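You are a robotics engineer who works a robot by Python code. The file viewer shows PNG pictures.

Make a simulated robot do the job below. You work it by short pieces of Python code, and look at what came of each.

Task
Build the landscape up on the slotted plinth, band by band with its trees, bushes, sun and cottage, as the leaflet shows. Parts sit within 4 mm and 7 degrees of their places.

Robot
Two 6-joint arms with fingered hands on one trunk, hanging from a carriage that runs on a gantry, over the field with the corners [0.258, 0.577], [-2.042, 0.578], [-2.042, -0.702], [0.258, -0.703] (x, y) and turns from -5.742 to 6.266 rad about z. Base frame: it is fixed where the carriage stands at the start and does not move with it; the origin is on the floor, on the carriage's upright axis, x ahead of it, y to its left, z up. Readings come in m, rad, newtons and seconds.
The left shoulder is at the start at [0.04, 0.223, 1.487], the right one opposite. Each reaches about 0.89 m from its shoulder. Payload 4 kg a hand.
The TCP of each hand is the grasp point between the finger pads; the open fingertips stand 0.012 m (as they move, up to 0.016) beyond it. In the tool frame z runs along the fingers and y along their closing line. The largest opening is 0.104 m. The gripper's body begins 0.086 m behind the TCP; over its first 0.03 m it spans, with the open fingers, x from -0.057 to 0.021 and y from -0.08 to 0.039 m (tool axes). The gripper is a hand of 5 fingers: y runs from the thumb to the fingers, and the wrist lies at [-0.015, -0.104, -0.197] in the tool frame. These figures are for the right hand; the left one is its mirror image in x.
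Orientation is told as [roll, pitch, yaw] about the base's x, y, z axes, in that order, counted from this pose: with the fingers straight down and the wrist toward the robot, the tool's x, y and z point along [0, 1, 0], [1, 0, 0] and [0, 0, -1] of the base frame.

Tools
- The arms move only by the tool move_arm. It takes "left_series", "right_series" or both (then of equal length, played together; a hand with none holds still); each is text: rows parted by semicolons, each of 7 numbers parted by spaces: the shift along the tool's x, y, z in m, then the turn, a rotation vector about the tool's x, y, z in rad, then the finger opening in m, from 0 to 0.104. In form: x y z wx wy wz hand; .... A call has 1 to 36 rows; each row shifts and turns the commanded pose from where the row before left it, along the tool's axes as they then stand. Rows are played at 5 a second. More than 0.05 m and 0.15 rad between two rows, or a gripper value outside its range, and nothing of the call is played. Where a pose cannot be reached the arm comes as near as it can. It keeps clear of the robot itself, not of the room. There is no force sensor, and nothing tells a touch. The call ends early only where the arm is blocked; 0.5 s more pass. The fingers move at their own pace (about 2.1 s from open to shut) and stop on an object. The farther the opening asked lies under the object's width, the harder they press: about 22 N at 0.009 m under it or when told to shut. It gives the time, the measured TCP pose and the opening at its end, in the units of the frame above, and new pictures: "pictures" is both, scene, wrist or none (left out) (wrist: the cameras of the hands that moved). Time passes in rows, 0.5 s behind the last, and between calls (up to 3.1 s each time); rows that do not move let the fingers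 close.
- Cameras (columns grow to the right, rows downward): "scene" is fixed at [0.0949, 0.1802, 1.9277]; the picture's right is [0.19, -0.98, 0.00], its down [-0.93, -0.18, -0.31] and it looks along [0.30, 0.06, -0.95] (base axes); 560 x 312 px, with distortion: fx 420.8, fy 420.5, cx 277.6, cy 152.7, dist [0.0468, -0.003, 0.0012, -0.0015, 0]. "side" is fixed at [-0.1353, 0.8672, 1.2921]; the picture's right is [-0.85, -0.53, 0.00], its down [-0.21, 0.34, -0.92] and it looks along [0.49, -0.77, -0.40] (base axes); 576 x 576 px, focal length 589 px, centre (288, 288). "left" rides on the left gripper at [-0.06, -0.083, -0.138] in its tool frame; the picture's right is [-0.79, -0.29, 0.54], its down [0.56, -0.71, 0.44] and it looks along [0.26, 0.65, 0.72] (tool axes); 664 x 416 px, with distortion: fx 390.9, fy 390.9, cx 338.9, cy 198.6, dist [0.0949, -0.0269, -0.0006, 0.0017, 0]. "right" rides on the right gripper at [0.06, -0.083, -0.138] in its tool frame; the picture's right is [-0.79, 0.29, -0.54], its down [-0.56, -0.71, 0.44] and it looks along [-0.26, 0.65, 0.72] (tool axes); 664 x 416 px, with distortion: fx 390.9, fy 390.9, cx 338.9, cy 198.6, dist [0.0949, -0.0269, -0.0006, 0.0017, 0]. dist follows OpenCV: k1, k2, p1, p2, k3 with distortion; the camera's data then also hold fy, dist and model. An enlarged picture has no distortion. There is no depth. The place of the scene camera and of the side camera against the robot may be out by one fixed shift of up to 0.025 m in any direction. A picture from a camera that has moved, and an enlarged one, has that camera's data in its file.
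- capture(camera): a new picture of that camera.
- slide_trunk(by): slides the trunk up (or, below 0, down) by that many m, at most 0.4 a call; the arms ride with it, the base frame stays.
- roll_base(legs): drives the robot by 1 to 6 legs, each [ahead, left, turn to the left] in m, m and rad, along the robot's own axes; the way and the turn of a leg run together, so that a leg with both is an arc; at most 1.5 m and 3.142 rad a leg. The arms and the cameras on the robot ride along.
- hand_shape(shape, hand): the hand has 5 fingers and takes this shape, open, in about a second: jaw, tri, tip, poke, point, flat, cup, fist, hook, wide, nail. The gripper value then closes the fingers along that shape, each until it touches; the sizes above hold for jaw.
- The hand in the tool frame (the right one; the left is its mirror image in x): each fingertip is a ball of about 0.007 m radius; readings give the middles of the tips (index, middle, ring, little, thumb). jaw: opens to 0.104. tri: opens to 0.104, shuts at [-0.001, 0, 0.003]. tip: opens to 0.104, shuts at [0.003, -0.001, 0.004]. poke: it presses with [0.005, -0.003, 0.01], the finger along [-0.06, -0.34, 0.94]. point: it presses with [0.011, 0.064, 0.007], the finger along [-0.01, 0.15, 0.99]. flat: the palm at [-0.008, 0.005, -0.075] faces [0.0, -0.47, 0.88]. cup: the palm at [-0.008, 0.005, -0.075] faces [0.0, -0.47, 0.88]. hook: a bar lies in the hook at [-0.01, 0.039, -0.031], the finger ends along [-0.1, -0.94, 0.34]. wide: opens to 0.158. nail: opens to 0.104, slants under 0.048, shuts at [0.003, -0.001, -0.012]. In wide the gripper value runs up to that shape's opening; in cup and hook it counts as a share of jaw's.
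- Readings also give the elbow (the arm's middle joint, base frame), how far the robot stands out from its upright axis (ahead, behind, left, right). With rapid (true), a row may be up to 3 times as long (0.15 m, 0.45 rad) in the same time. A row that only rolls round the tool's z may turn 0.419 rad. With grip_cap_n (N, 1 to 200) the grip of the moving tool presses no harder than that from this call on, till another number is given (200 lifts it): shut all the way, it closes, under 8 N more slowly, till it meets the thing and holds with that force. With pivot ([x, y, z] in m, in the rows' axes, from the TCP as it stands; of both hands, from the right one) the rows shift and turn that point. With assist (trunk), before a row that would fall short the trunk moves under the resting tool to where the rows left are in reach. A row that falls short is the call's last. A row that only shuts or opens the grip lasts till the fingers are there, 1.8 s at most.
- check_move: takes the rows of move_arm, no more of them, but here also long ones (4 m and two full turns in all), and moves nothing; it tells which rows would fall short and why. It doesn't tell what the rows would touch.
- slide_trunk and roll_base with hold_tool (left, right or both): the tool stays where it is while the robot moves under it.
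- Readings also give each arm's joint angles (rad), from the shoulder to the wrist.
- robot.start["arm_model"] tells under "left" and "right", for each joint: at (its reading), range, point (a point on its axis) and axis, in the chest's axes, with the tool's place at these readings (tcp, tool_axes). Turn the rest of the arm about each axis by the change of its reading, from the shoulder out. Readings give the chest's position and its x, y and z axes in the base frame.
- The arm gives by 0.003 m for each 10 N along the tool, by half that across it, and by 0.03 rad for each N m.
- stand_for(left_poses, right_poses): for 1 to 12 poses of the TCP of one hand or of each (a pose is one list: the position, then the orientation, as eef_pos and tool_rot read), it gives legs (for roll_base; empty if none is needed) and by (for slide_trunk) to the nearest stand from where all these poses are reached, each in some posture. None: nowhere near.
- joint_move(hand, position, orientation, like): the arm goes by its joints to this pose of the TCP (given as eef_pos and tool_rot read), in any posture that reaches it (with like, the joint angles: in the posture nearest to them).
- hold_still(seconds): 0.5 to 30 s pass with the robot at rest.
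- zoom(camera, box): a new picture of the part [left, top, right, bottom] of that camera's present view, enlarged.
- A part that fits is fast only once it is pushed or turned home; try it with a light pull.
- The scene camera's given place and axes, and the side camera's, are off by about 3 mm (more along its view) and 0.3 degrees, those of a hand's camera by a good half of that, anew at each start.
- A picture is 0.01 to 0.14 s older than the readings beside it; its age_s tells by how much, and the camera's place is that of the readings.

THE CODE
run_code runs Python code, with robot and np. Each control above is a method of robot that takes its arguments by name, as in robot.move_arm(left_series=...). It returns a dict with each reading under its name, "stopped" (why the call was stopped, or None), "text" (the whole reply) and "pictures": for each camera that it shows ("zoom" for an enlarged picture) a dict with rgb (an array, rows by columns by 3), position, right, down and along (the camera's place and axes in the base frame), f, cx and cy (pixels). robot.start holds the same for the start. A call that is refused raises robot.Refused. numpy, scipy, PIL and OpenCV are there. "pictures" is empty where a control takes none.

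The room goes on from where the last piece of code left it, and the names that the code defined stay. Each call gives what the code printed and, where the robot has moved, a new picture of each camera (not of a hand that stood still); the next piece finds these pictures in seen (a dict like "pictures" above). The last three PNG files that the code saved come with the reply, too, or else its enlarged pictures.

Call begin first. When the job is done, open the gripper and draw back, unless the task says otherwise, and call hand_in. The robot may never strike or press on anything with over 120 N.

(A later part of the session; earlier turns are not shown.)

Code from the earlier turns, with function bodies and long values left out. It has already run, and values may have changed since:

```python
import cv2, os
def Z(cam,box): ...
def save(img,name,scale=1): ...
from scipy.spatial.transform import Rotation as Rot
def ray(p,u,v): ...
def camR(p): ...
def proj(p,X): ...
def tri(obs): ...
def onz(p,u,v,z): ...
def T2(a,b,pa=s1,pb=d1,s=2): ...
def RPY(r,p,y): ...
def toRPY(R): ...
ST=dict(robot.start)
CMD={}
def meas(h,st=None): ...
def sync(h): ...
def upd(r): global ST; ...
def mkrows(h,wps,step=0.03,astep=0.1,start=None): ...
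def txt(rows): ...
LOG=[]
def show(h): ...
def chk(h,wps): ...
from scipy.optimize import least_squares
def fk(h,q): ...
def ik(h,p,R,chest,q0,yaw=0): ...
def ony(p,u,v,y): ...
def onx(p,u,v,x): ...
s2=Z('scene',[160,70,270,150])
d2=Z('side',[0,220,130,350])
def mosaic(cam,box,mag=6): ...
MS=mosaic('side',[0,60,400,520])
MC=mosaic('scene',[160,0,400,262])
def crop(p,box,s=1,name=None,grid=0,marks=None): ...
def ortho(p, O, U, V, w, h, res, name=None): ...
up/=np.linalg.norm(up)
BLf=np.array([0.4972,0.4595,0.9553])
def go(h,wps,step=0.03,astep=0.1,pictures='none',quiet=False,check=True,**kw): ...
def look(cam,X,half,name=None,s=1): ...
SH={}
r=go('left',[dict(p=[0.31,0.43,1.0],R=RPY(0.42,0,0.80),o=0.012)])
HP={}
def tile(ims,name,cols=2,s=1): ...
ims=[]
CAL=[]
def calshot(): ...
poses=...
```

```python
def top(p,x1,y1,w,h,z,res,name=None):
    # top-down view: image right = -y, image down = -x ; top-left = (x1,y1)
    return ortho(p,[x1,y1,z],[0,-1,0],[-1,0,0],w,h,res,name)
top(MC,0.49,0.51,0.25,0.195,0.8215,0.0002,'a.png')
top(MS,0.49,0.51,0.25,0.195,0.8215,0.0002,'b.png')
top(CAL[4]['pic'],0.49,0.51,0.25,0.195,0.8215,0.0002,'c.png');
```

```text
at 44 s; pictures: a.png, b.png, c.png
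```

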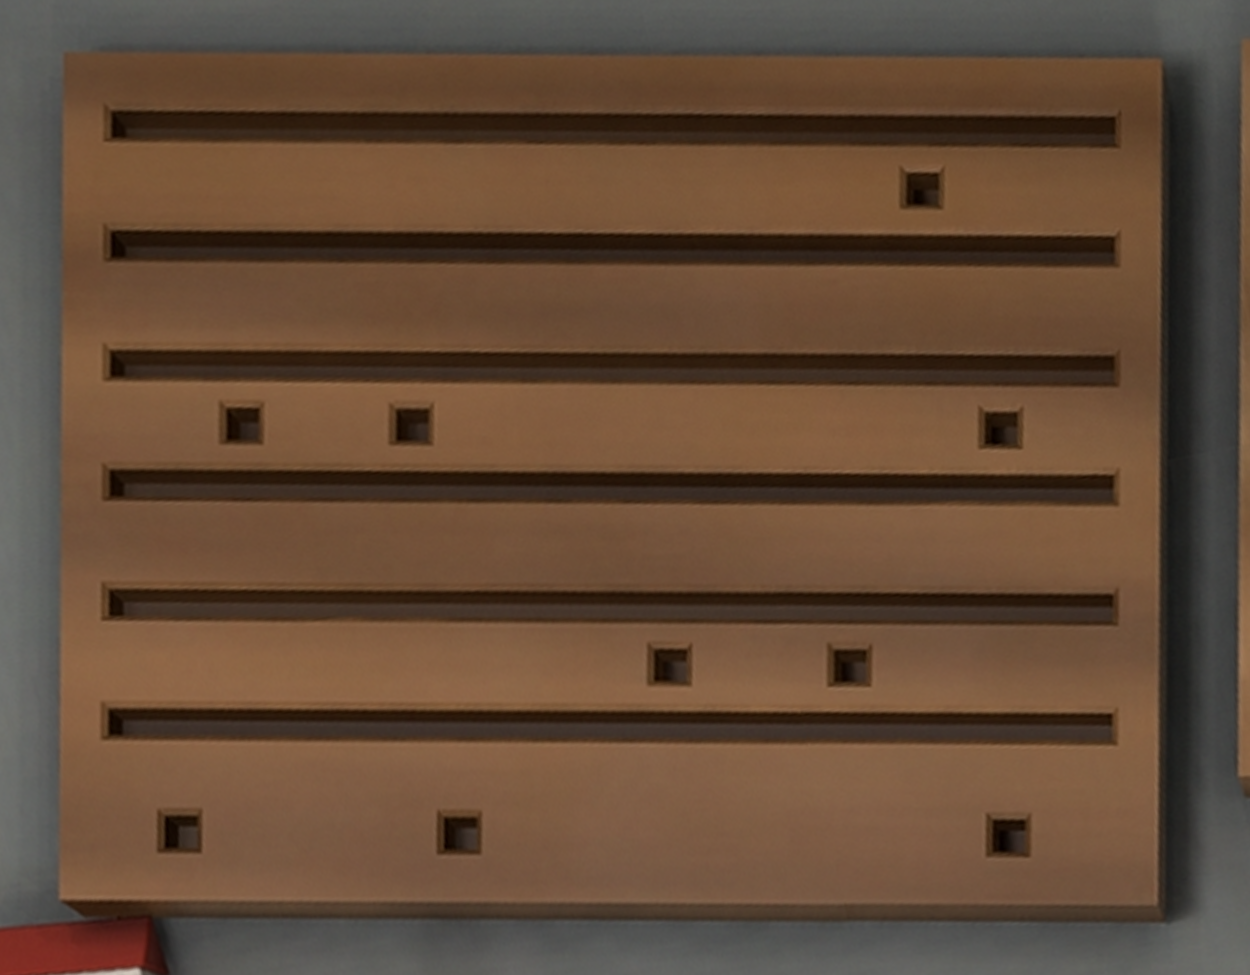

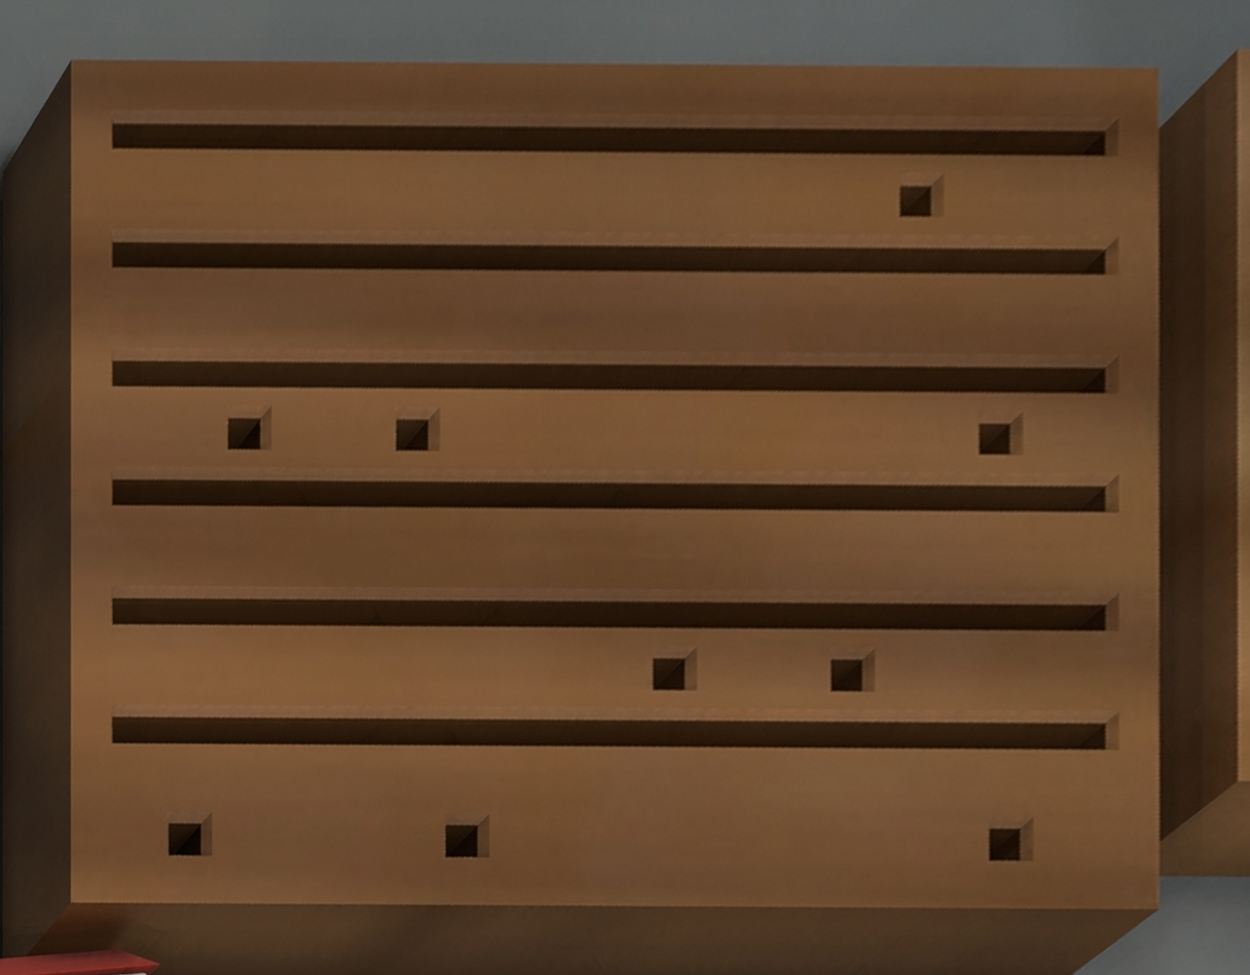

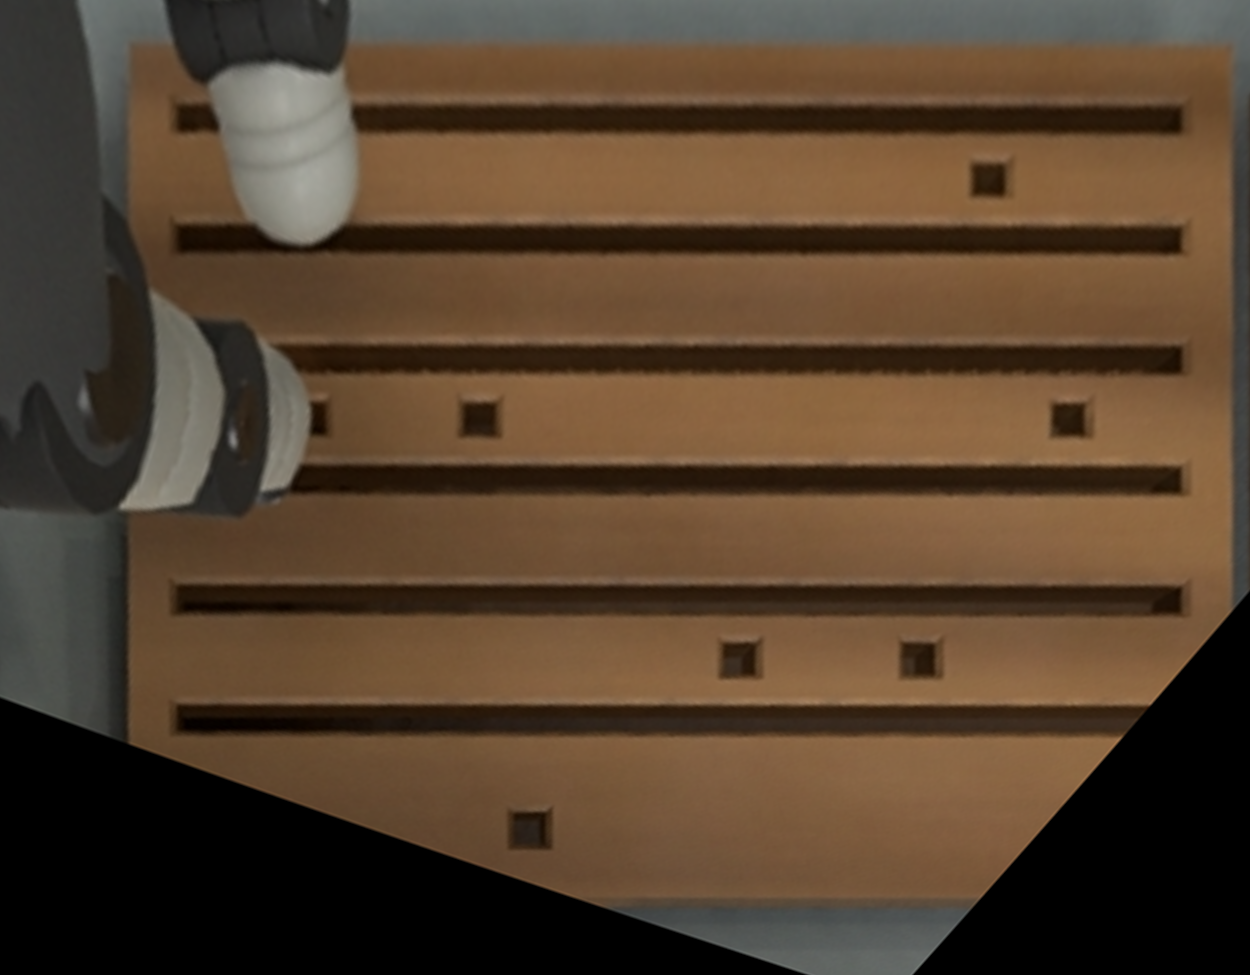

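```python
for c in CAL:
    pc=c['pic']; Rm=c['R'].T@camR(pc); tm=c['R'].T@(pc['position']-c['p'])
    f=fk('left',c['q']); Rc=Rot.from_euler('z',-0.0052).as_matrix()
    print(tm*1000,Rot.from_matrix(Rm).as_rotvec(), 'fk-meas',(Rc@f[0]+c['chest']-c['p'])*1000)
HOLES=dict(sun=(172,26),popL=(36,74),popM=(70,74),popR=(188,74),fir1=(122,122),fir2=(158,122),bushL=(24,156),cot=(80,156),bushR=(190,156))
def PLw(pl,a,b,h=0):
    # plinth local mm -> world ; pl=(x,y,z,yaw) of back-left top corner
    c,s=np.cos(pl[3]),np.sin(pl[3]); dx,dy=-b/1000,-a/1000
    return np.array([pl[0]+c*dx-s*dy,pl[1]+s*dx+c*dy,pl[2]+h/1000])
RECT=[(a,b,3.2,3.2) for a,b in HOLES.values()]+[(110,14+24*k,100.5,2.4) for k in range(6)]
FEAT=list(HOLES.values())+[(a,14+24*k) for k in range(6) for a in(10,210)]
def match_plinth(p,pl,search=20,thr=0.8,dbg=None):
    res=0.2;m=25
    O=PLw(pl,-m,-m);U=PLw(pl,1000,0)-PLw(pl,0,0);V=PLw(pl,0,1000)-PLw(pl,0,0)
    im=ortho(p,O,U,V,0.270,0.220,res/1000).astype(np.float32).mean(2)
    C=np.array(p['position'])-PLw(pl,0,0); ca,cb,ch=C@U*1000,C@V*1000,C[2]*1000
    ga,gb=np.meshgrid(np.arange(im.shape[1])*res-m,np.arange(im.shape[0])*res-m)
    a2=ga+(ga-ca)/ch*1.2; b2=gb+(gb-cb)/ch*1.2
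    syn=np.ones_like(im)
    def cov(d): return np.clip(d/res+0.5,0,1)
    for a,b,ha,hb in RECT:
        syn-=(cov(ha-abs(a2-a))*cov(hb-abs(b2-b))*cov(ha+1.2-abs(ga-a))*cov(hb+1.2-abs(gb-b))).astype(np.float32)
    syn=cv2.GaussianBlur(syn,(0,0),1.5)
    def match(a,b,hw,se,off=(0,0)):
        i,j=int(round((a+m)/res)),int(round((b+m)/res));hw=int(hw/res);se=int(se/res)
        oi,oj=int(round(off[0]/res)),int(round(off[1]/res))
        T=syn[j-hw:j+hw+1,i-hw:i+hw+1]
        if min(j+oj,i+oi)-hw-se<0: return None
        I=im[j+oj-hw-se:j+oj+hw+se+1,i+oi-hw-se:i+oi+hw+se+1]
        if I.shape!=(2*(hw+se)+1,)*2 or I.min()<=0: return None
        N=cv2.matchTemplate(I,T,cv2.TM_CCOEFF_NORMED);_,mx,_,(u,v)=cv2.minMaxLoc(N)
        if not(0<u<2*se and 0<v<2*se): return None
        du=0.5*(N[v,u-1]-N[v,u+1])/(N[v,u-1]-2*N[v,u]+N[v,u+1]);dv=0.5*(N[v-1,u]-N[v+1,u])/(N[v-1,u]-2*N[v,u]+N[v+1,u])
        return mx,(u+du-se+oi)*res,(v+dv-se+oj)*res
    out=[]
    for a,b in FEAT:
        r=match(a,b,7,search)
        if r and r[0]>thr: out.append((a,b,proj(p,PLw(pl,a+r[1],b+r[2]))[0],r))
    return out
pl_fix=(0.4790,0.4968,0.8215,-0.005)
pl0=(0.481,0.4838,0.8215,0.0)
for nm,p,pl in [('MC',MC,pl_fix),('MS',MS,pl_fix)]+[(i,c['pic'],pl0) for i,c in enumerate(CAL)]:
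    o=match_plinth(p,pl,5); d=np.array([x[3] for x in o]); print(nm,len(o),d.mean(0) if len(o) else'',d.std(0) if len(o) else '')
```

```text
[ -61.6491  -83.7879 -138.9296] [-0.6134 -0.8296 -2.4582] fk-meas [ 0.4594 -1.1368  1.2376]
[ -60.6839  -83.8394 -139.7   ] [-0.6138 -0.8265 -2.4577] fk-meas [ 1.0012 -0.6627  3.2037]
[ -60.2922  -82.5114 -139.9979] [-0.6147 -0.8284 -2.4561] fk-meas [0.4702 0.4231 2.2046]
[ -62.2631  -83.1683 -138.6647] [-0.6186 -0.8276 -2.4556] fk-meas [ 0.9258 -0.9772  1.4737]
[ -59.9955  -82.7337 -139.0137] [-0.6112 -0.831  -2.4583] fk-meas [ 0.9026 -0.3641  0.5916]
[ -59.5555  -84.2465 -138.3082] [-0.6106 -0.8285 -2.4584] fk-meas [-1.2182  0.5139 -1.0194]
[ -59.5045  -83.1777 -140.0548] [-0.609  -0.825  -2.4588] fk-meas [1.0025 0.677  0.6872]
[ -58.9978  -81.886  -139.2749] [-0.613  -0.8293 -2.4565] fk-meas [ 0.0246  1.4605 -0.7008]
[ -60.8352  -82.6817 -139.2838] [-0.6155 -0.8271 -2.4578] fk-meas [ 0.0863 -0.5803  0.849 ]
MC 21 [ 0.8909 -0.826  -0.8019] [0.0243 0.4408 0.2102]
MS 21 [0.9561 0.227  0.2951] [0.0095 0.8334 0.4627]
0 11 [ 0.9231 -0.1129 -1.4633] [0.0142 0.3894 0.3942]
1 12 [0.9269 0.1213 2.0602] [0.0401 1.2094 0.5133]
2 8 [ 0.929  -1.4612 -1.967 ] [0.0189 0.7728 0.4024]
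3 7 [0.9462 0.4479 1.0602] [0.0067 0.3555 0.2452]
4 12 [ 0.9373 -0.1074  0.2862] [0.0191 0.5816 0.1947]
5 9 [ 0.9425 -3.2028  1.1038] [0.0145 0.6293 0.3558]
6 18 [0.9212 2.1298 2.9494] [0.0373 0.6437 0.1042]
7 10 [ 0.9537 -1.2862 -1.7279] [0.0084 1.2847 0.4864]
8 11 [ 0.944  -0.7317 -1.2194] [0.0167 0.5671 0.1843]
at 44 s; pictures: none, as the robot has not moved
```

```python
def subpk(N):
    _,mx,_,(u,v)=cv2.minMaxLoc(N)
    if not(0<u<N.shape[1]-1 and 0<v<N.shape[0]-1): return None
    du=0.5*(N[v,u-1]-N[v,u+1])/(N[v,u-1]-2*N[v,u]+N[v,u+1]);dv=0.5*(N[v-1,u]-N[v+1,u])/(N[v-1,u]-2*N[v,u]+N[v+1,u])
    return mx,u+du,v+dv
res=0.0003
OL=BLf+up*0.30; UL=np.array([0,-1.,0]); VL=-up
def leaf(p,sh=(0,0,0)): return cv2.GaussianBlur(ortho(p,OL+sh,UL,VL,0.42,0.30,res).astype(np.float32).mean(2),(0,0),1.2)
ref=leaf(MS)
cor=cv2.goodFeaturesToTrack(ref,70,0.05,90,blockSize=15)[:,0].astype(int)
LOBS={}
shf=np.array([0.002,-0.013,0])
views={'MC':(MC,np.zeros(3))}; views.update({i:(c['pic'],shf) for i,c in enumerate(CAL)})
ims={k:leaf(p,s) for k,(p,s) in views.items()}
for n,(i,j) in enumerate(cor):
    hw=25;se=25
    if min(i,j)<hw+se or i+hw+se>=ref.shape[1] or j+hw+se>=ref.shape[0]: continue
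    T=ref[j-hw:j+hw+1,i-hw:i+hw+1]
    if T.min()<=0: continue
    X=OL+UL*i*res+VL*j*res; ob={'MS':proj(MS,X)[0]}
    for k,im in ims.items():
        I=im[j-hw-se:j+hw+se+1,i-hw-se:i+hw+se+1]
        r=subpk(cv2.matchTemplate(I,T,cv2.TM_CCOEFF_NORMED))
        if r and r[0]>0.88 and I[se:-se,se:-se].min()>0:
            ob[k]=proj(views[k][0],X+views[k][1]+UL*(r[1]-se)*res+VL*(r[2]-se)*res)[0]
    if len(ob)>1: LOBS[n]=(X+shf,ob)
print(len(LOBS),[list(o[1].keys()) for o in LOBS.values()])
POBS={'MC':match_plinth(MC,pl_fix,5),'MS':match_plinth(MS,pl_fix,5)}
for i,c in enumerate(CAL): POBS[i]=match_plinth(c['pic'],pl0,6,0.88)
def adj(p,dp,dr,local=False):
    q=dict(p);R=camR(p)
    if local: q['position']=np.array(p['position'])+R@dp; R=R@Rot.from_rotvec(dr).as_matrix()
    else: q['position']=np.array(p['position'])+dp; R=Rot.from_rotvec(dr).as_matrix()@R
    q['right'],q['down'],q['along']=R.T; return q
keys=list(LOBS)
def unpack(x):
    pl=x[0:4];s=x[4:7]
    cams={'MC':adj(MC,s+x[7:10],x[10:13]),'MS':adj(MS,s+x[13:16],x[16:19])}
    mt=x[19:25]
    for i,c in enumerate(CAL):
        e=x[27+6*i:33+6*i]
        q=adj(adj(c['pic'],mt[:3],mt[3:],True),e[:3],e[3:]); q['cx']=q['cx']+x[25]; q['cy']=q['cy']+x[26]; cams[i]=q
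    L=x[27+6*len(CAL):].reshape(-1,3)
    return pl,cams,L
def resid(x,se=0.0007,sr=0.002):
    pl,cams,L=unpack(x);r=[x[4:7]/0.015,x[7:10]/0.003,x[10:13]/0.004,x[13:16]/0.003,x[16:19]/0.004,x[19:22]/0.0017,x[22:25]/0.003,(x[25:27]+0.5)/0.1]
    E=x[27:27+6*len(CAL)].reshape(-1,6); r+=[(E[:,:3]/se).ravel(),(E[:,3:]/sr).ravel()]
    for k,o in POBS.items():
        sg=0.6 if k in('MC','MS') else 0.3
        r.append(((proj(cams[k],[PLw(pl,a,b) for a,b,_,_ in o])-np.array([u for _,_,u,_ in o]))/sg).ravel())
    for k in cams:
        id_=[n for n,kk in enumerate(keys) if k in LOBS[kk][1]]
        if id_: r.append(((proj(cams[k],L[id_])-np.array([LOBS[keys[n]][1][k] for n in id_]))/(0.6 if k in('MC','MS') else 0.3)).ravel())
    return np.concatenate(r)
x0=np.r_[pl0,shf,np.zeros(18),-0.5,-0.5,np.zeros(6*len(CAL)),np.concatenate([LOBS[k][0] for k in keys])]
sol=least_squares(resid,x0,loss='soft_l1',x_scale=0.001,max_nfev=40);x=sol.x
print('rms',np.sqrt(np.mean(resid(x)**2)));print('pl',x[:4],'shift',x[4:7],'MC',x[7:13],'MS',x[13:19],'mount',x[19:27]);print(x[27:27+6*len(CAL)].reshape(-1,6)*1000)
```

```text
code11:7: RuntimeWarning: overflow encountered in cast
  uv=proj(p,X.reshape(-1,3)).reshape(ny,nx,2).astype(np.float32)
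57 [['MS', 'MC'], ['MS', 'MC'], ['MS', 'MC'], ['MS', 'MC'], ['MS', 'MC'], ['MS', 'MC'], ['MS', 'MC', 7], ['MS', 'MC'], ['MS', 'MC'], ['MS', 'MC', 7], ['MS', 'MC'], ['MS', 'MC'], ['MS', 'MC'], ['MS', 'MC', 7], ['MS', 'MC'], ['MS', 'MC'], ['MS', 'MC'], ['MS', 'MC'], ['MS', 'MC'], ['MS', 'MC'], ['MS', 'MC', 5], ['MS', 'MC', 7], ['MS', 'MC'], ['MS', 'MC'], ['MS', 'MC'], ['MS', 'MC'], ['MS', 'MC'], ['MS', 'MC'], ['MS', 'MC'], ['MS', 'MC', 7], ['MS', 'MC', 7, 8], ['MS', 'MC', 7], ['MS', 'MC'], ['MS', 'MC'], ['MS', 'MC'], ['MS', 'MC', 8], ['MS', 'MC'], ['MS', 'MC'], ['MS', 'MC', 7], ['MS', 'MC'], ['MS', 'MC', 7], ['MS', 'MC'], ['MS', 'MC', 7, 8], ['MS', 'MC', 1, 3, 4, 5, 6], ['MS', 'MC', 7, 8], ['MS', 'MC', 7, 8], ['MS', 'MC', 5], ['MS', 'MC'], ['MS', 'MC'], ['MS', 'MC'], ['MS', 'MC'], ['MS', 'MC'], ['MS', 'MC'], ['MS', 'MC'], ['MS', 'MC', 7], ['MS', 'MC'], ['MS', 'MC']]
rms 0.6166712751712472
pl [0.4798 0.4862 0.8228 0.0025] shift [-0.0031 -0.0082  0.0004] MC [ 0.001   0.0007  0.0005 -0.0058 -0.004   0.0063] MS [-0.0011 -0.0011 -0.0004 -0.0041 -0.003   0.0048] mount [-0.0014  0.0015  0.0008  0.0007 -0.0028 -0.0046 -0.5023 -0.4912]
[[-0.2558  0.6605 -0.2185  0.0936  2.0316  0.1058]
 [ 0.5951 -0.5561  0.3546 -0.3593 -2.8433  3.7359]
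 [-0.9548 -0.7584 -0.0338 -1.2776  2.4367  0.4057]
 [ 0.868   0.6487 -0.1161  0.9122 -0.7449  0.2985]
 [-0.183  -0.1336  0.4136 -0.4029 -0.6663 -1.4257]
 [ 0.439  -0.2468  0.1818 -6.6467 -1.8319 -1.3919]
 [ 0.5783 -0.1167 -0.0611  5.5148 -2.6758  1.0976]
 [-0.219   0.5547 -1.1269 -1.4151  1.0502 -0.1476]
 [-1.3206  0.0538  0.1678  0.7202 -0.3364 -1.1654]]
at 44 s; pictures: none, as the robot has not moved
```

```python
pl,cams,L=unpack(x)
def cmp(name,Ps,Rs):
    tm=np.array([R.T@(cams[i]['position']-p) for i,(p,R) in enumerate(zip(Ps,Rs))]); Rm=Rot.from_matrix([R.T@camR(cams[i]) for i,R in enumerate(Rs)])
    Rmm=Rm.mean().as_matrix(); t=tm.mean(0)
    e=[]
    for i,(p,R) in enumerate(zip(Ps,Rs)):
        Rt=camR(cams[i])@Rmm.T; pt=cams[i]['position']-Rt@t
        e.append(np.r_[(pt-p)*1000,Rot.from_matrix(Rt@R.T).as_rotvec()*1000])
    e=np.array(e);print(name,t*1000,Rot.from_matrix(Rmm).as_rotvec(),'\n std',e.std(0)); print(np.round(e,1)); return t,Rmm
cmp('cmd',[c['cp'] for c in CAL],[c['cR'] for c in CAL])
cmp('meas',[c['p'] for c in CAL],[c['R'] for c in CAL])
Rc=Rot.from_euler('z',-0.0052).as_matrix()
cmp('fk',[Rc@fk('left',c['q'])[0]+c['chest'] for c in CAL],[Rc@fk('left',c['q'])[1] for c in CAL]);
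print([c['chest'] for c in CAL])
```

```text
cmd [ -57.3137  -82.1576 -138.9238] [-0.6154 -0.8338 -2.463 ] 
 std [0.9354 0.9491 1.0285 3.6067 2.6002 2.3905]
[[-0.4  1.  -0.7  2.6  1.2  2.9]
 [ 1.6  1.5  1.   1.5 -0.9  1.1]
 [-0.  -1.7  0.9 -2.  -3.7 -3.2]
 [ 0.2  0.2  0.9  5.4  3.3  3.3]
 [-0.3 -0.6  0.2 -4.5 -2.8 -4. ]
 [-0.1 -0.6 -2.3 -7.1 -2.1  1.7]
 [-0.9  1.   0.1  0.4 -1.   0.1]
 [ 1.5  0.4  1.   2.1  4.5  1.1]
 [-1.4 -0.2 -0.5  0.4 -1.2 -1.1]]
meas [ -58.2167  -83.3297 -138.7068] [-0.6155 -0.8323 -2.4614] 
 std [0.6581 0.853  0.7786 3.7481 1.5112 1.6929]
[[-0.2 -0.7 -0.5  0.3  0.9  0.4]
 [-0.  -0.5  1.   0.3 -1.8  3.6]
 [-0.6 -0.5  0.7  0.2  2.3 -0.6]
 [ 1.1 -0.5 -0.1  4.8 -1.6  1.7]
 [ 0.6 -0.3  0.3 -2.6 -2.3 -1.3]
 [-0.2 -0.4 -1.5 -8.5 -1.7 -2.4]
 [ 0.8  1.3  0.9  4.2  1.1  0.2]
 [ 0.9  1.8 -0.8 -0.9  0.3 -1.4]
 [-0.8 -0.2  0.4  2.2 -0.1 -0.6]]
fk [ -57.9895  -83.6295 -137.8844] [-0.6143 -0.8322 -2.4617] 
 std [0.6545 0.5994 0.7932 2.5779 1.1818 1.1415]
[[-0.3  0.6 -0.8  0.2  1.2 -0.2]
 [-0.7  0.  -1.3 -0.4  0.1  2.2]
 [-0.7 -0.9 -0.6  0.3  0.3 -0.4]
 [ 0.2  0.3 -0.6  2.2 -2.   0.7]
 [ 0.1  0.2  0.6 -1.4 -1.  -1.5]
 [ 1.2 -1.3  0.4 -5.4 -2.4 -0.9]
 [ 0.2  0.4  1.   4.7  1.2  0.8]
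 [ 1.   0.2  0.9 -0.7 -0.3 -0.9]
 [-0.5  0.3  0.5  1.2  0.1 -1.4]]
[[-0.1522, -0.1178, 1.4871], [-0.1523, -0.1177, 1.4871], [-0.1522, -0.1176, 1.4871], [-0.1523, -0.1178, 1.4871], [-0.1531, -0.1178, 1.4855], [-0.1529, -0.1176, 1.4855], [-0.1531, -0.1179, 1.4855], [-0.1529, -0.1179, 1.4855], [-0.153, -0.1177, 1.4855]]
at 44 s; pictures: none, as the robot has not moved
```

```python
PL=x[:4].copy(); XB=x.copy()
CORR={'scene':(x[4:7]+x[7:10],x[10:13]),'side':(x[4:7]+x[13:16],x[16:19])}
MOUNT={}
import io,contextlib
with contextlib.redirect_stdout(io.StringIO()):
    MOUNT['left']=cmp('fk',[Rc@fk('left',c['q'])[0]+c['chest'] for c in CAL],[Rc@fk('left',c['q'])[1] for c in CAL])
def calib(p,cam=None):
    cam=cam or p['cam']; q=adj(p,*CORR[cam]); q['cal']=True; return q
MSc,MCc=calib(MS),calib(MC)
def fkpose(h,st=None):
    st=st or ST; Rc=np.array(st['chest axes']).T; U,_,Vt=np.linalg.svd(Rc); Rc=U@Vt
    a,B,_=fk(h,st[h+'_joint angles']); return Rc@a+st['chest position'],Rc@B
def circ(im,p,X,r,col=(255,0,0)):
    u,v=proj(p,X)[0]; d=(np.array(X)-p['position'])@camR(p)[:,2]
    cv2.circle(im,(int(u*16),int(v*16)),int(max(r*p['f']/d,1)*16),col,1,cv2.LINE_AA,4)
ims=[]
for c in CAL:
    z=calib(c['side']); im=z['rgb'].copy()
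    a,B,_=fk('left',c['q']); p=Rc@a+c['chest']; R=Rc@B
    for k in(0,4): circ(im,z,p+R@c['ft'][k],0.007)
    ims.append(im[120:,60:516])
tile(ims,'a.png',3)
print(CAL[0]['ft'])
```

```text
[[-0.0075  0.0127  0.0041]
 [ 0.01   -0.0031 -0.0473]
 [ 0.0262 -0.007  -0.0558]
 [ 0.0414 -0.0098 -0.0625]
 [ 0.0004 -0.014   0.0034]]
at 44 s; pictures: a.png
```

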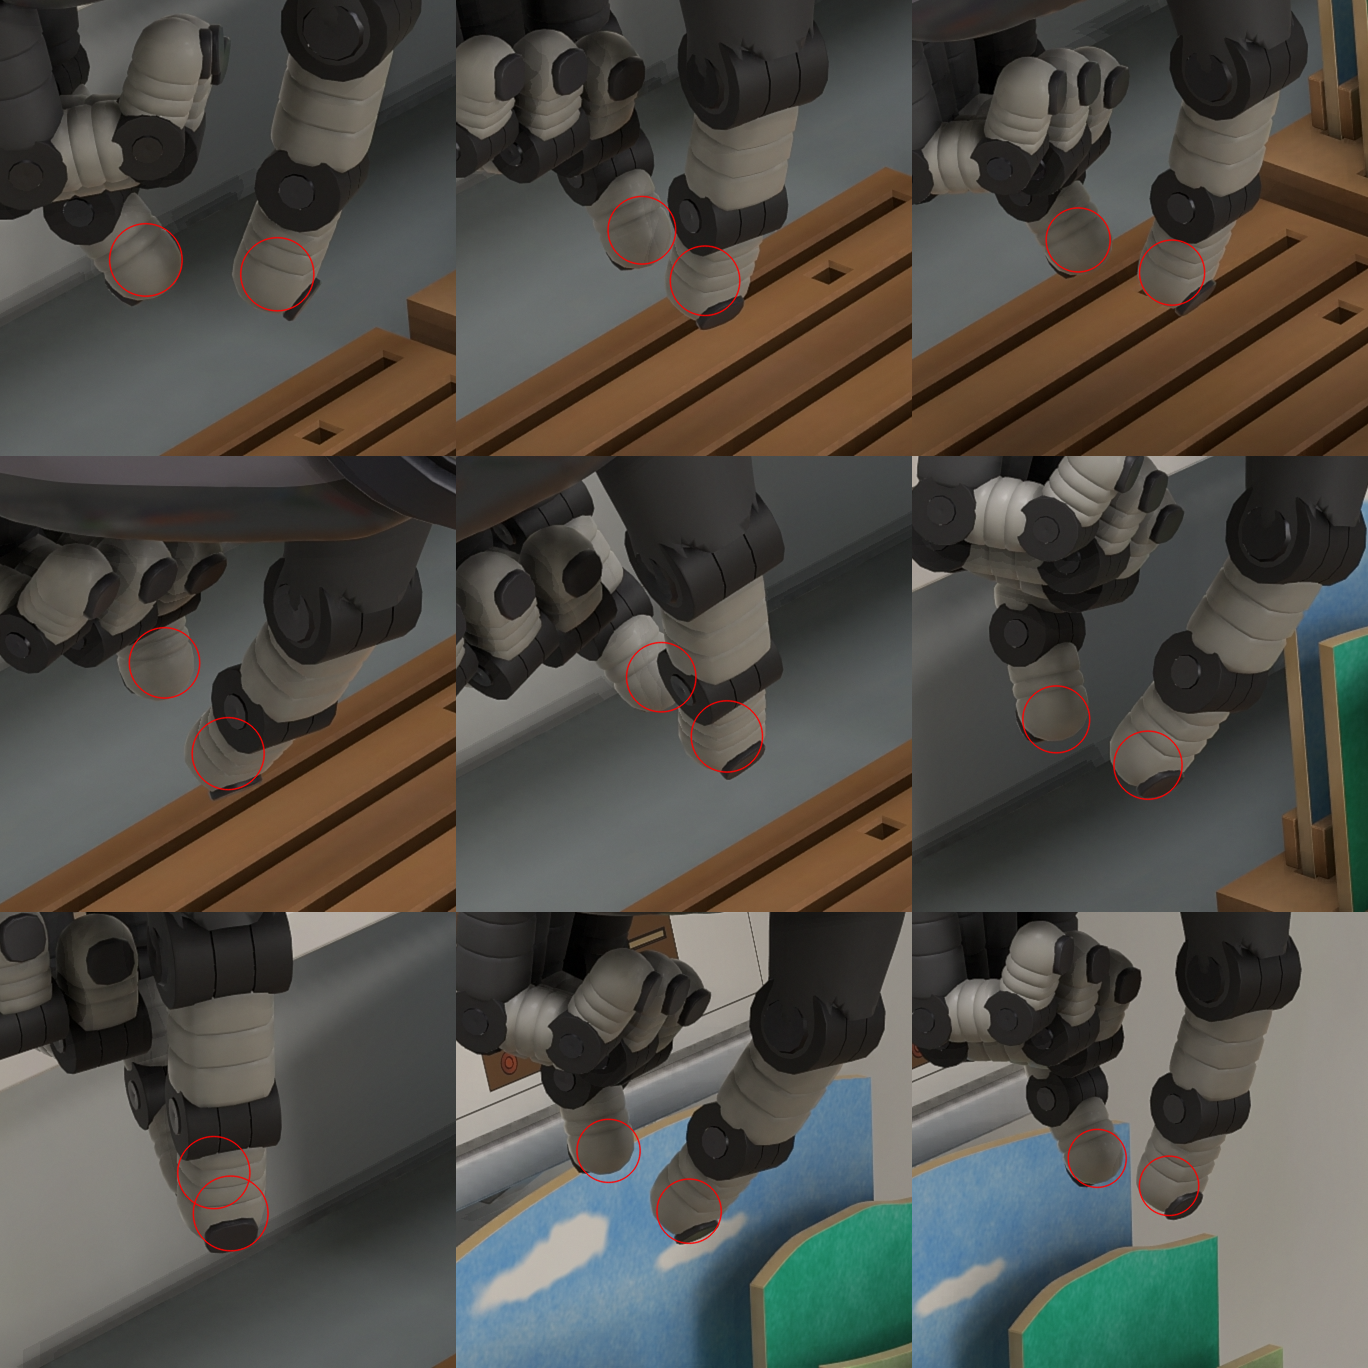

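```python
def cropX(p,X,hw,hh,s,name=None):
    u,v=proj(p,X)[0]; return crop(p,[u-hw,v-hh,u+hw,v+hh],s,name)
ra=cropX(MSc,[0.41,0.17,0.87],500,420,1.4,'a.png')
rb=cropX(MCc,[0.41,0.135,0.86],330,270,2.2,'b.png')
```

```text
at 44 s; pictures: a.png, b.png
```

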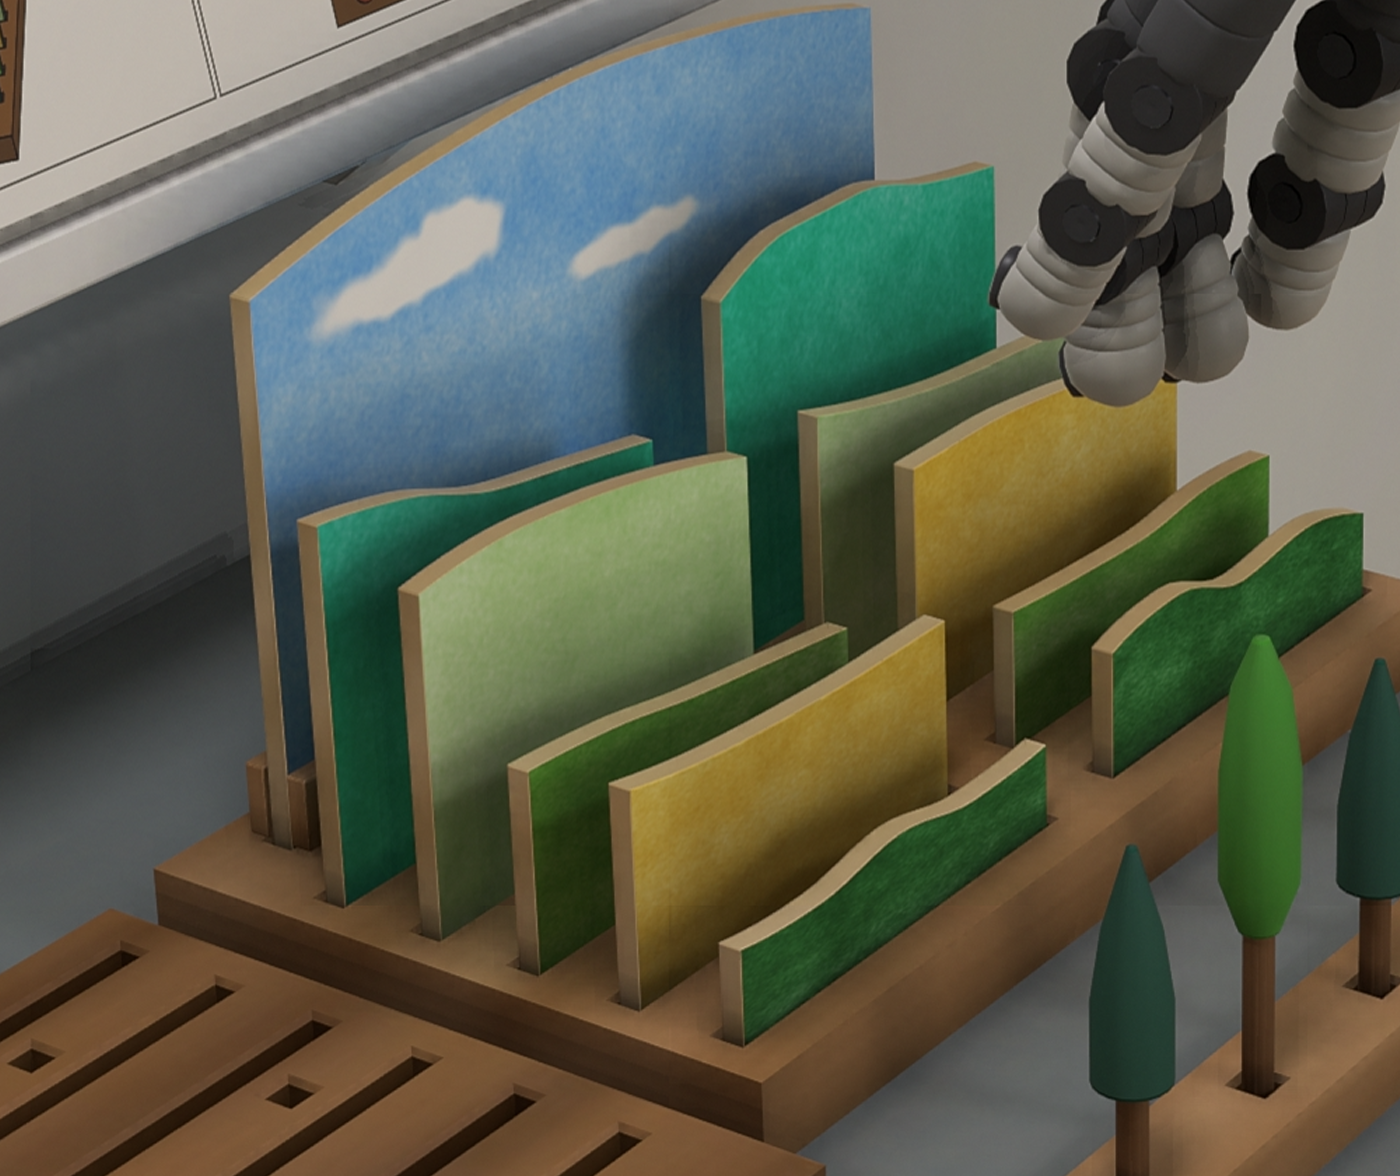

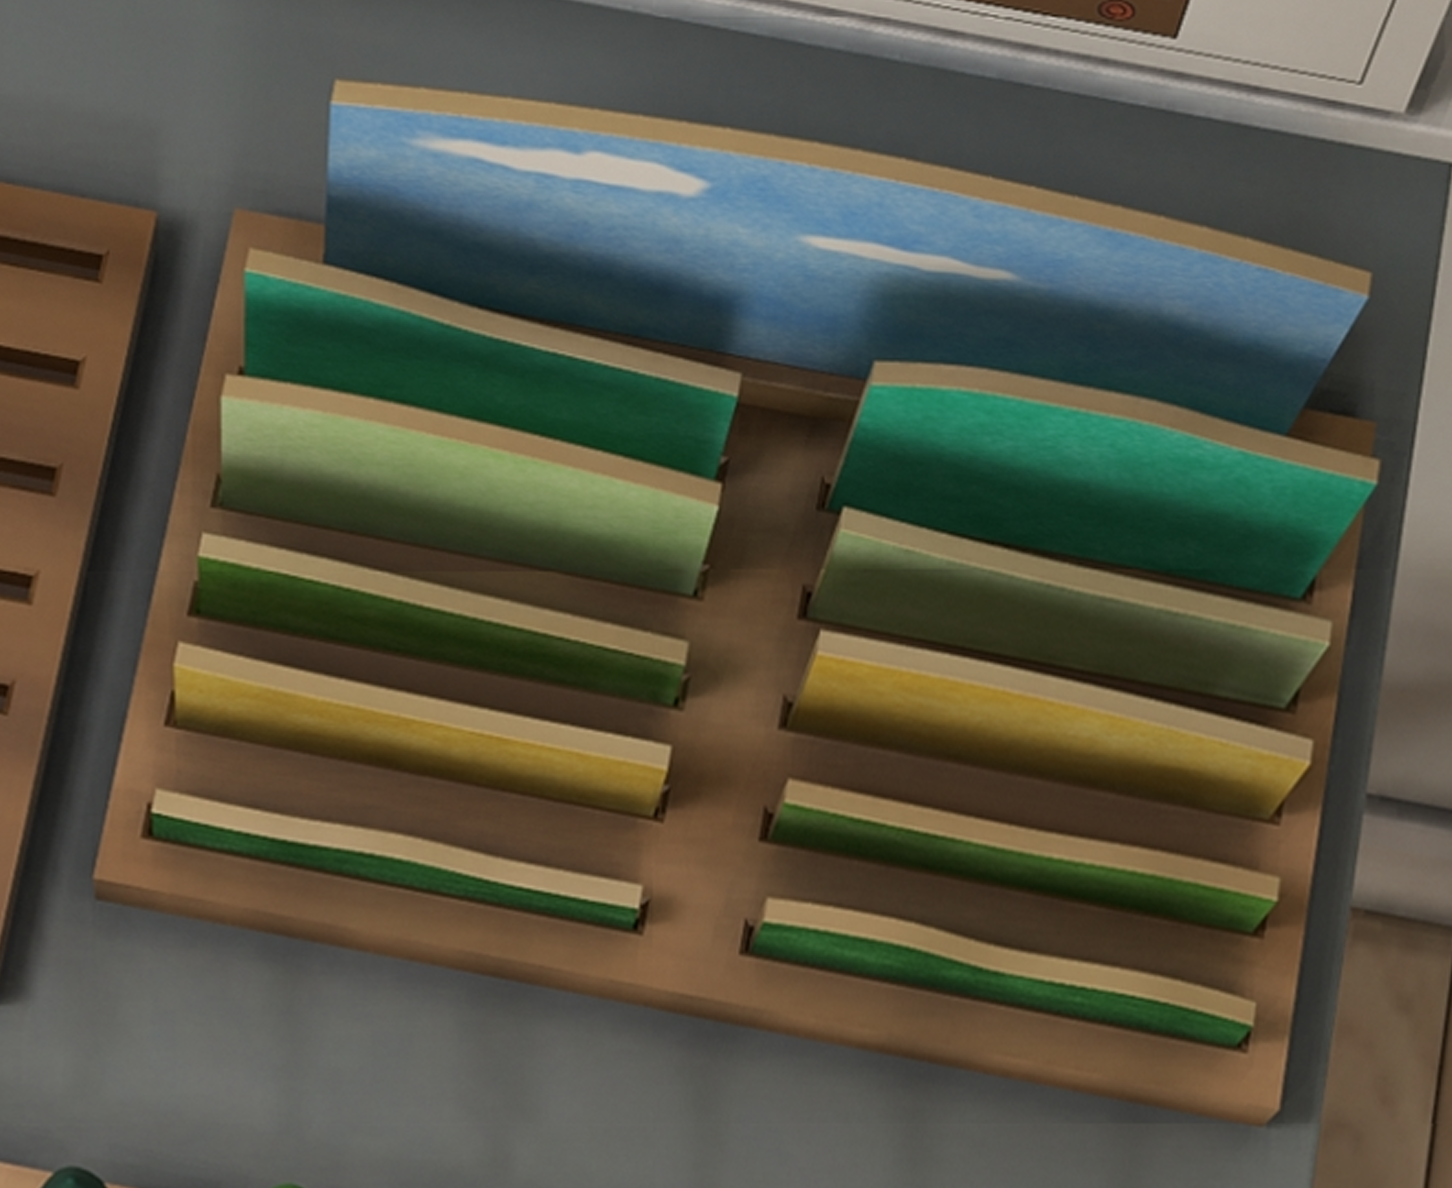

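```python
C={'sky':[((250,301),(331,102)),((870,8),(1367,296))],
'L1':[((318,527),(245,269)),((652,441),(737,394))],
'L2':[((419,597),(222,395)),((746,457),(718,505))],
'L3':[((528,772),(199,554)),((847,628),(686,664))],
'L4':[((630,791),(175,666)),((944,621),(668,768))],
'L5':[((740,950),(152,812)),((1046,745),(640,908))],
'R1':[((720,302),(870,385)),((994,167),(1376,482))],
'R2':[((817,416),(840,530)),None],
'R3':[((914,470),(818,653)),None],
'R4':[((1012,611),(784,801)),((1269,456),(1277,899))],
'R5':[((1113,654),(763,922)),((1363,514),(1252,1023))],
'rack':[((763,1082),(94,879)),((156,871),(236,210))]}
for k,v in C.items():
    for w in v:
        if w: X,e=tri([(ra,*w[0]),(rb,*w[1])]); print(k,X*1000,round(e[0]*1000,2),end=' | ')
    print()
print('back corners')
for a,b in[((231,296),(335,80)),((298,521),(249,249)),((400,590),(226,374)),((509,765),(202,534)),((611,783),(178,643)),((720,943),(155,789))]:
    print(tri([(ra,*a),(rb,*b)])[0]*1000)
print('feet',[onz(ra,u,v,PL[2])*1000 for u,v in[(292,847),(346,906),(441,939),(540,974),(641,1009),(744,1045),(1014,743),(1113,776)]])
print('rack FR',onz(rb,1279,1107,PL[2]),onz(rb,1374,423,PL[2]))
X=tri([(ra,763,1082),(rb,94,879)])[0]; print('rack bottom',ony(ra,766,1142,X[1]))
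```

```text
sky [467.9355 228.3476 938.3686] 0.11 | sky [468.2341  29.2169 938.3851] 0.06 | 
L1 [443.9453 240.1393 902.285 ] 0.16 | L1 [444.2725 140.7548 882.3856] 0.21 | 
L2 [420.2888 239.9545 893.9129] 0.19 | L2 [420.2837 140.6381 884.5599] 0.13 | 
L3 [396.252  239.8809 864.2595] 0.02 | L3 [396.3645 140.3312 852.5125] 0.02 | 
L4 [372.0448 239.8441 867.191 ] 0.14 | L4 [372.4202 140.3773 860.4238] 0.06 | 
L5 [348.1594 239.8899 841.4885] 0.1 | L5 [348.4272 140.252  839.4879] 0.06 | 
R1 [444.0089 116.5848 904.5389] 0.1 | R1 [444.4263  17.0958 902.2011] 0.17 | 
R2 [420.1716 116.4085 884.5407] 0.09 | 
R3 [396.4117 116.1112 878.1241] 0.04 | 
R4 [372.4448 116.4015 852.7315] 0.06 | R4 [372.7434  16.7947 849.3387] 0.13 | 
R5 [348.1925 116.1982 849.4494] 0.05 | R5 [348.7992  16.9839 841.4567] 0.23 | 
rack [336.4699 249.7375 822.6392] 0.02 | rack [484.1069 249.9394 821.9865] 0.07 | 
back corners
[472.5179 228.4818 938.4034]
[448.3559 240.3274 902.4111]
[424.6491 240.0639 894.2367]
[400.4153 240.1448 864.6289]
[376.4632 240.0719 867.72  ]
[352.7139 240.1528 841.7083]
feet [array([467.157 , 229.4185, 822.8011]), array([442.5294, 241.5592, 822.8011]), array([418.8579, 241.4969, 822.8011]), array([394.6564, 241.6098, 822.8011]), array([370.7573, 241.5206, 822.8011]), array([346.9366, 241.5183, 822.8011]), array([372.3741, 116.5727, 822.8011]), array([347.4135, 117.7051, 822.8011])]
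rack FR [0.3375 0.0067 0.8228] [0.4845 0.0073 0.8228]
rack bottom [0.3363 0.2497 0.8101]
at 44 s; pictures: none, as the robot has not moved
```

```python
go('left',[dict(p=[0.31,0.35,1.02],R=RPY(0.2,0,0.4)),dict(p=[0.31,0.43,0.985],R=RPY(0.45,0,0.785))])
HP2={};ims=[]
for sh in('tip','tri'):
    upd(robot.hand_shape(shape=sh,hand='left')); CMD['left']['o']=ST['left_opening']
    for o in(0.014,0.0044):
        go('left',[dict(o=o,n=3)])
        p,R=fkpose('left')
        z=calib(look('side',p-R[:,2]*0.035,60)); ft=np.array(ST['left_fingertips']); HP2[sh,o]=(z,p,R,ft)
        print(sh,o,ft[[0,1,4]].tolist())
        x0=0.008
        im=ortho(z,p+R@[x0,0.065,-0.10],-R[:,1],R[:,2],0.12,0.12,0.0002)
        for k in range(0,121,10):
            cv2.line(im,(k*5+25,0),(k*5+25,599),(0,255,255) if k==60 else (0,110,110),1); cv2.line(im,(0,k*5),(599,k*5),(0,255,255) if k==100 else (0,110,110),1)
        ims.append(im)
print(R.T@(z['position']-p))
tile(ims,'a.png',2)
```

```text
left t=46.1 pos [0.3108 0.4306 0.9832] rpy [ 0.45  -0.002  0.783] open 0.011 | meas-cmd mm [ 0.8  0.6 -1.8] mrad [ 1.4 -1.4 -2. ]
left t=50.0 pos [0.3109 0.4305 0.9833] rpy [ 0.448 -0.003  0.786] open 0.0127 | meas-cmd mm [ 0.9  0.5 -1.7] mrad [ 0.7 -3.5  1. ]
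tip 0.014 [[-0.0069, 0.0127, 0.0036], [0.01, -0.0031, -0.0473], [0.0003, -0.0153, 0.0029]]
left t=51.9 pos [0.3109 0.4305 0.9833] rpy [ 0.448 -0.001  0.786] open 0.0043 | meas-cmd mm [ 0.9  0.5 -1.7] mrad [-0.7 -2.1  1. ]
tip 0.0044 [[-0.0059, 0.007, 0.0041], [0.0098, -0.0034, -0.0478], [0.0, -0.0076, 0.0025]]
left t=56.0 pos [0.3109 0.4305 0.9833] rpy [ 0.448 -0.001  0.786] open 0.013 | meas-cmd mm [ 0.9  0.5 -1.7] mrad [-0.7 -2.1  1. ]
tri 0.014 [[-0.0069, 0.0146, 0.0048], [0.0105, 0.0143, 0.0036], [-0.0002, -0.0154, 0.0028]]
left t=57.5 pos [0.3109 0.4305 0.9833] rpy [ 0.448 -0.001  0.786] open 0.0057 | meas-cmd mm [ 0.9  0.5 -1.7] mrad [-0.7 -2.1  1. ]
tri 0.0044 [[-0.0058, 0.0085, 0.0037], [0.0103, 0.0092, 0.0045], [-0.0005, -0.01, 0.003]]
[ 0.6939 -0.0151 -0.0105]
at 58 s; pictures: scene, left, side, a.png
```

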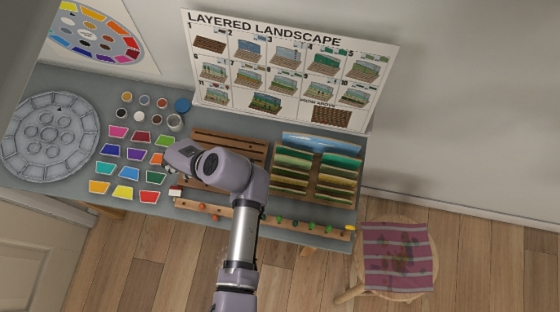

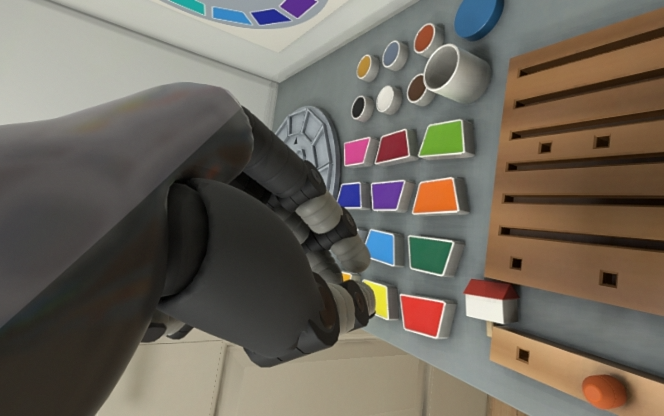

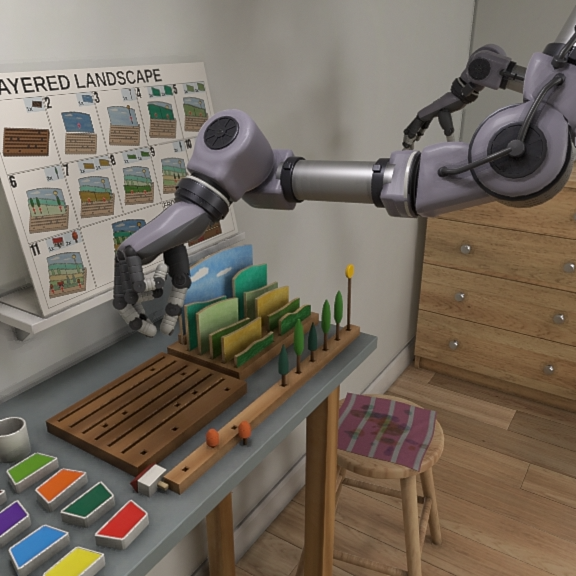

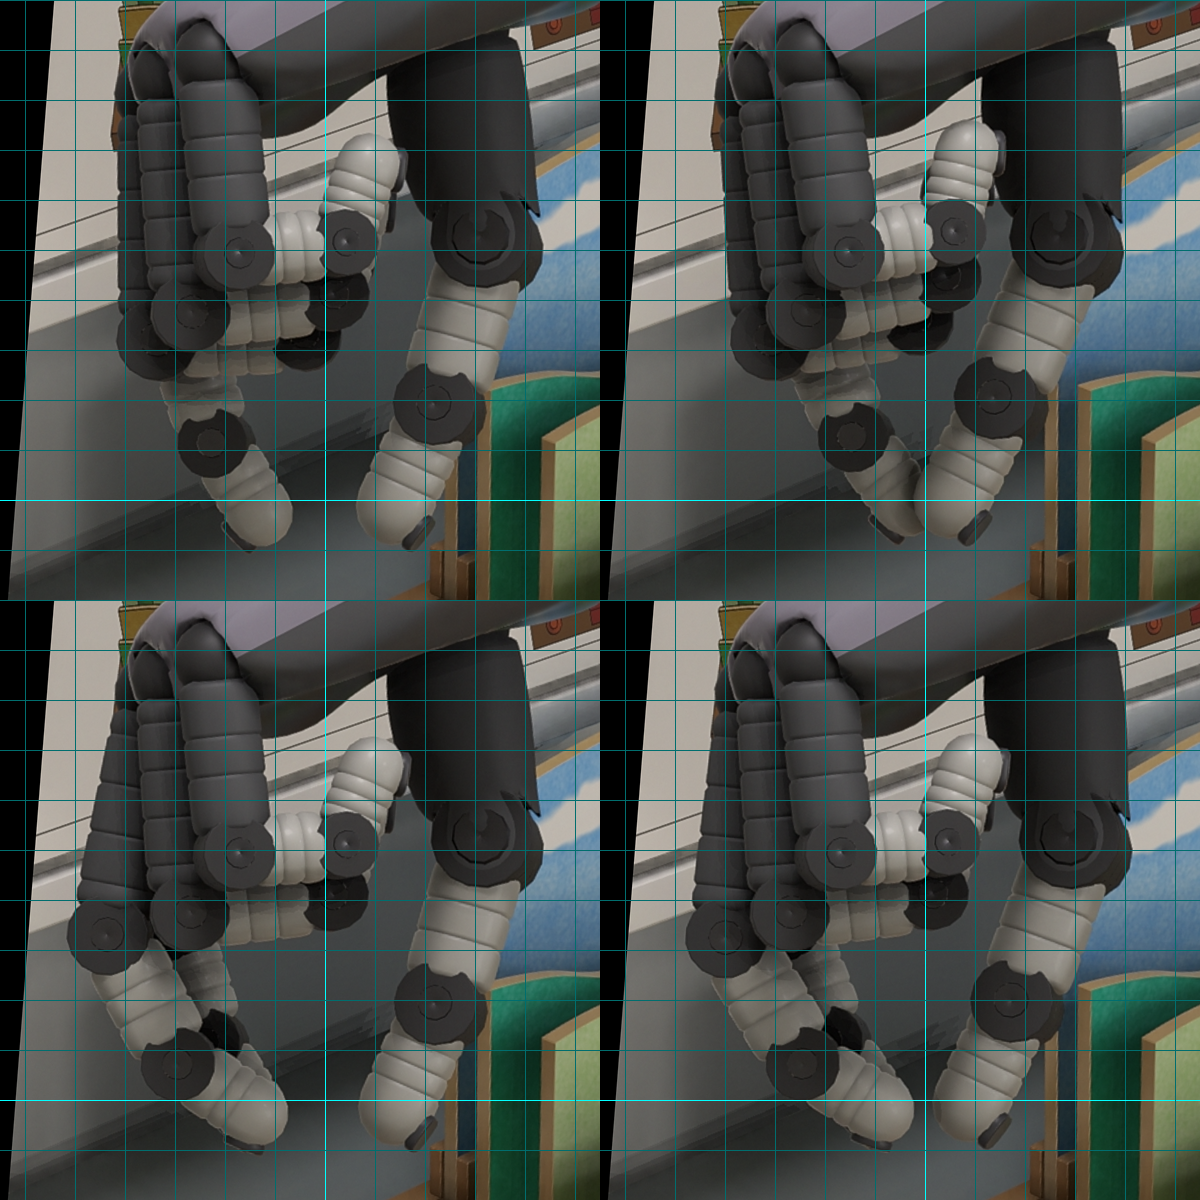

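```python
PAN={'sky':(0.4702,0.1288,0.1993),'L1':(0.4463,0.1904,0.0995),'L2':(0.4225,0.1903,0.0995),'L3':(0.3985,0.1901,0.0995),'L4':(0.3744,0.1901,0.0995),'L5':(0.3505,0.1901,0.0995),
'R1':(0.4464,0.0668,0.0995),'R2':(0.4225,0.0666,0.0995),'R3':(0.3987,0.0664,0.0995),'R4':(0.3748,0.0666,0.0995),'R5':(0.3507,0.0666,0.0995)}
MS2=calib(mosaic('side',[165,230,380,400]))
ims=[]
for k in['R1','L1','L2','R2','R3','L4','L3','R4','R5','L5']:
    x_,y_,w=PAN[k]; im=ortho(MS2,[x_-0.0022,y_+0.055,PL[2]+0.095],[0,-1,0],[0,0,-1],0.11,0.1,0.0004)
    for h in range(0,91,10): cv2.line(im,(0,int((95-h)*2.5)),(274,int((95-h)*2.5)),(255,255,255) if h%50==0 else(200,80,80),1)
    cv2.putText(im,k,(5,20),0,0.7,(255,0,0),2); ims.append(im)
tile(ims,'a.png',4,1.3)
ta=cropX(MS2,[0.265,0.13,0.87],300,400,1.5,'b.png')
tb=cropX(MCc,[0.265,0.13,0.86],320,110,2.3,'c.png')
print(tri([(calib(s2,'scene'),381/2,257/2),(calib(d2,'side'),212/1.5,699/1.5)]),tri([(calib(s2,'scene'),433/2,259/2),(calib(d2,'side'),289/1.5,640/1.5)]))
A=np.c_[np.ones(len(L)),L[:,1],L[:,2]-0.956];co=np.linalg.lstsq(A,L[:,0],rcond=None)[0];print('leaflet x=',co,np.std(A@co-L[:,0]))
print('ledge bottom',ony(calib(d2,'side'),220/1.5,757/1.5,0.4675))
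```

```text
(array([0.4973, 0.4678, 0.9519]), [0.0005189274334146672, 0.0005189274334146303]) (array([0.4978, 0.4495, 0.957 ]), [0.0003650509596554588, 0.00036505095965550893])
leaflet x= [ 0.4983 -0.0023  0.2107] 4.046024558991272e-05
ledge bottom [0.4998 0.4675 0.9388]
at 58 s; pictures: a.png, b.png, c.png
```

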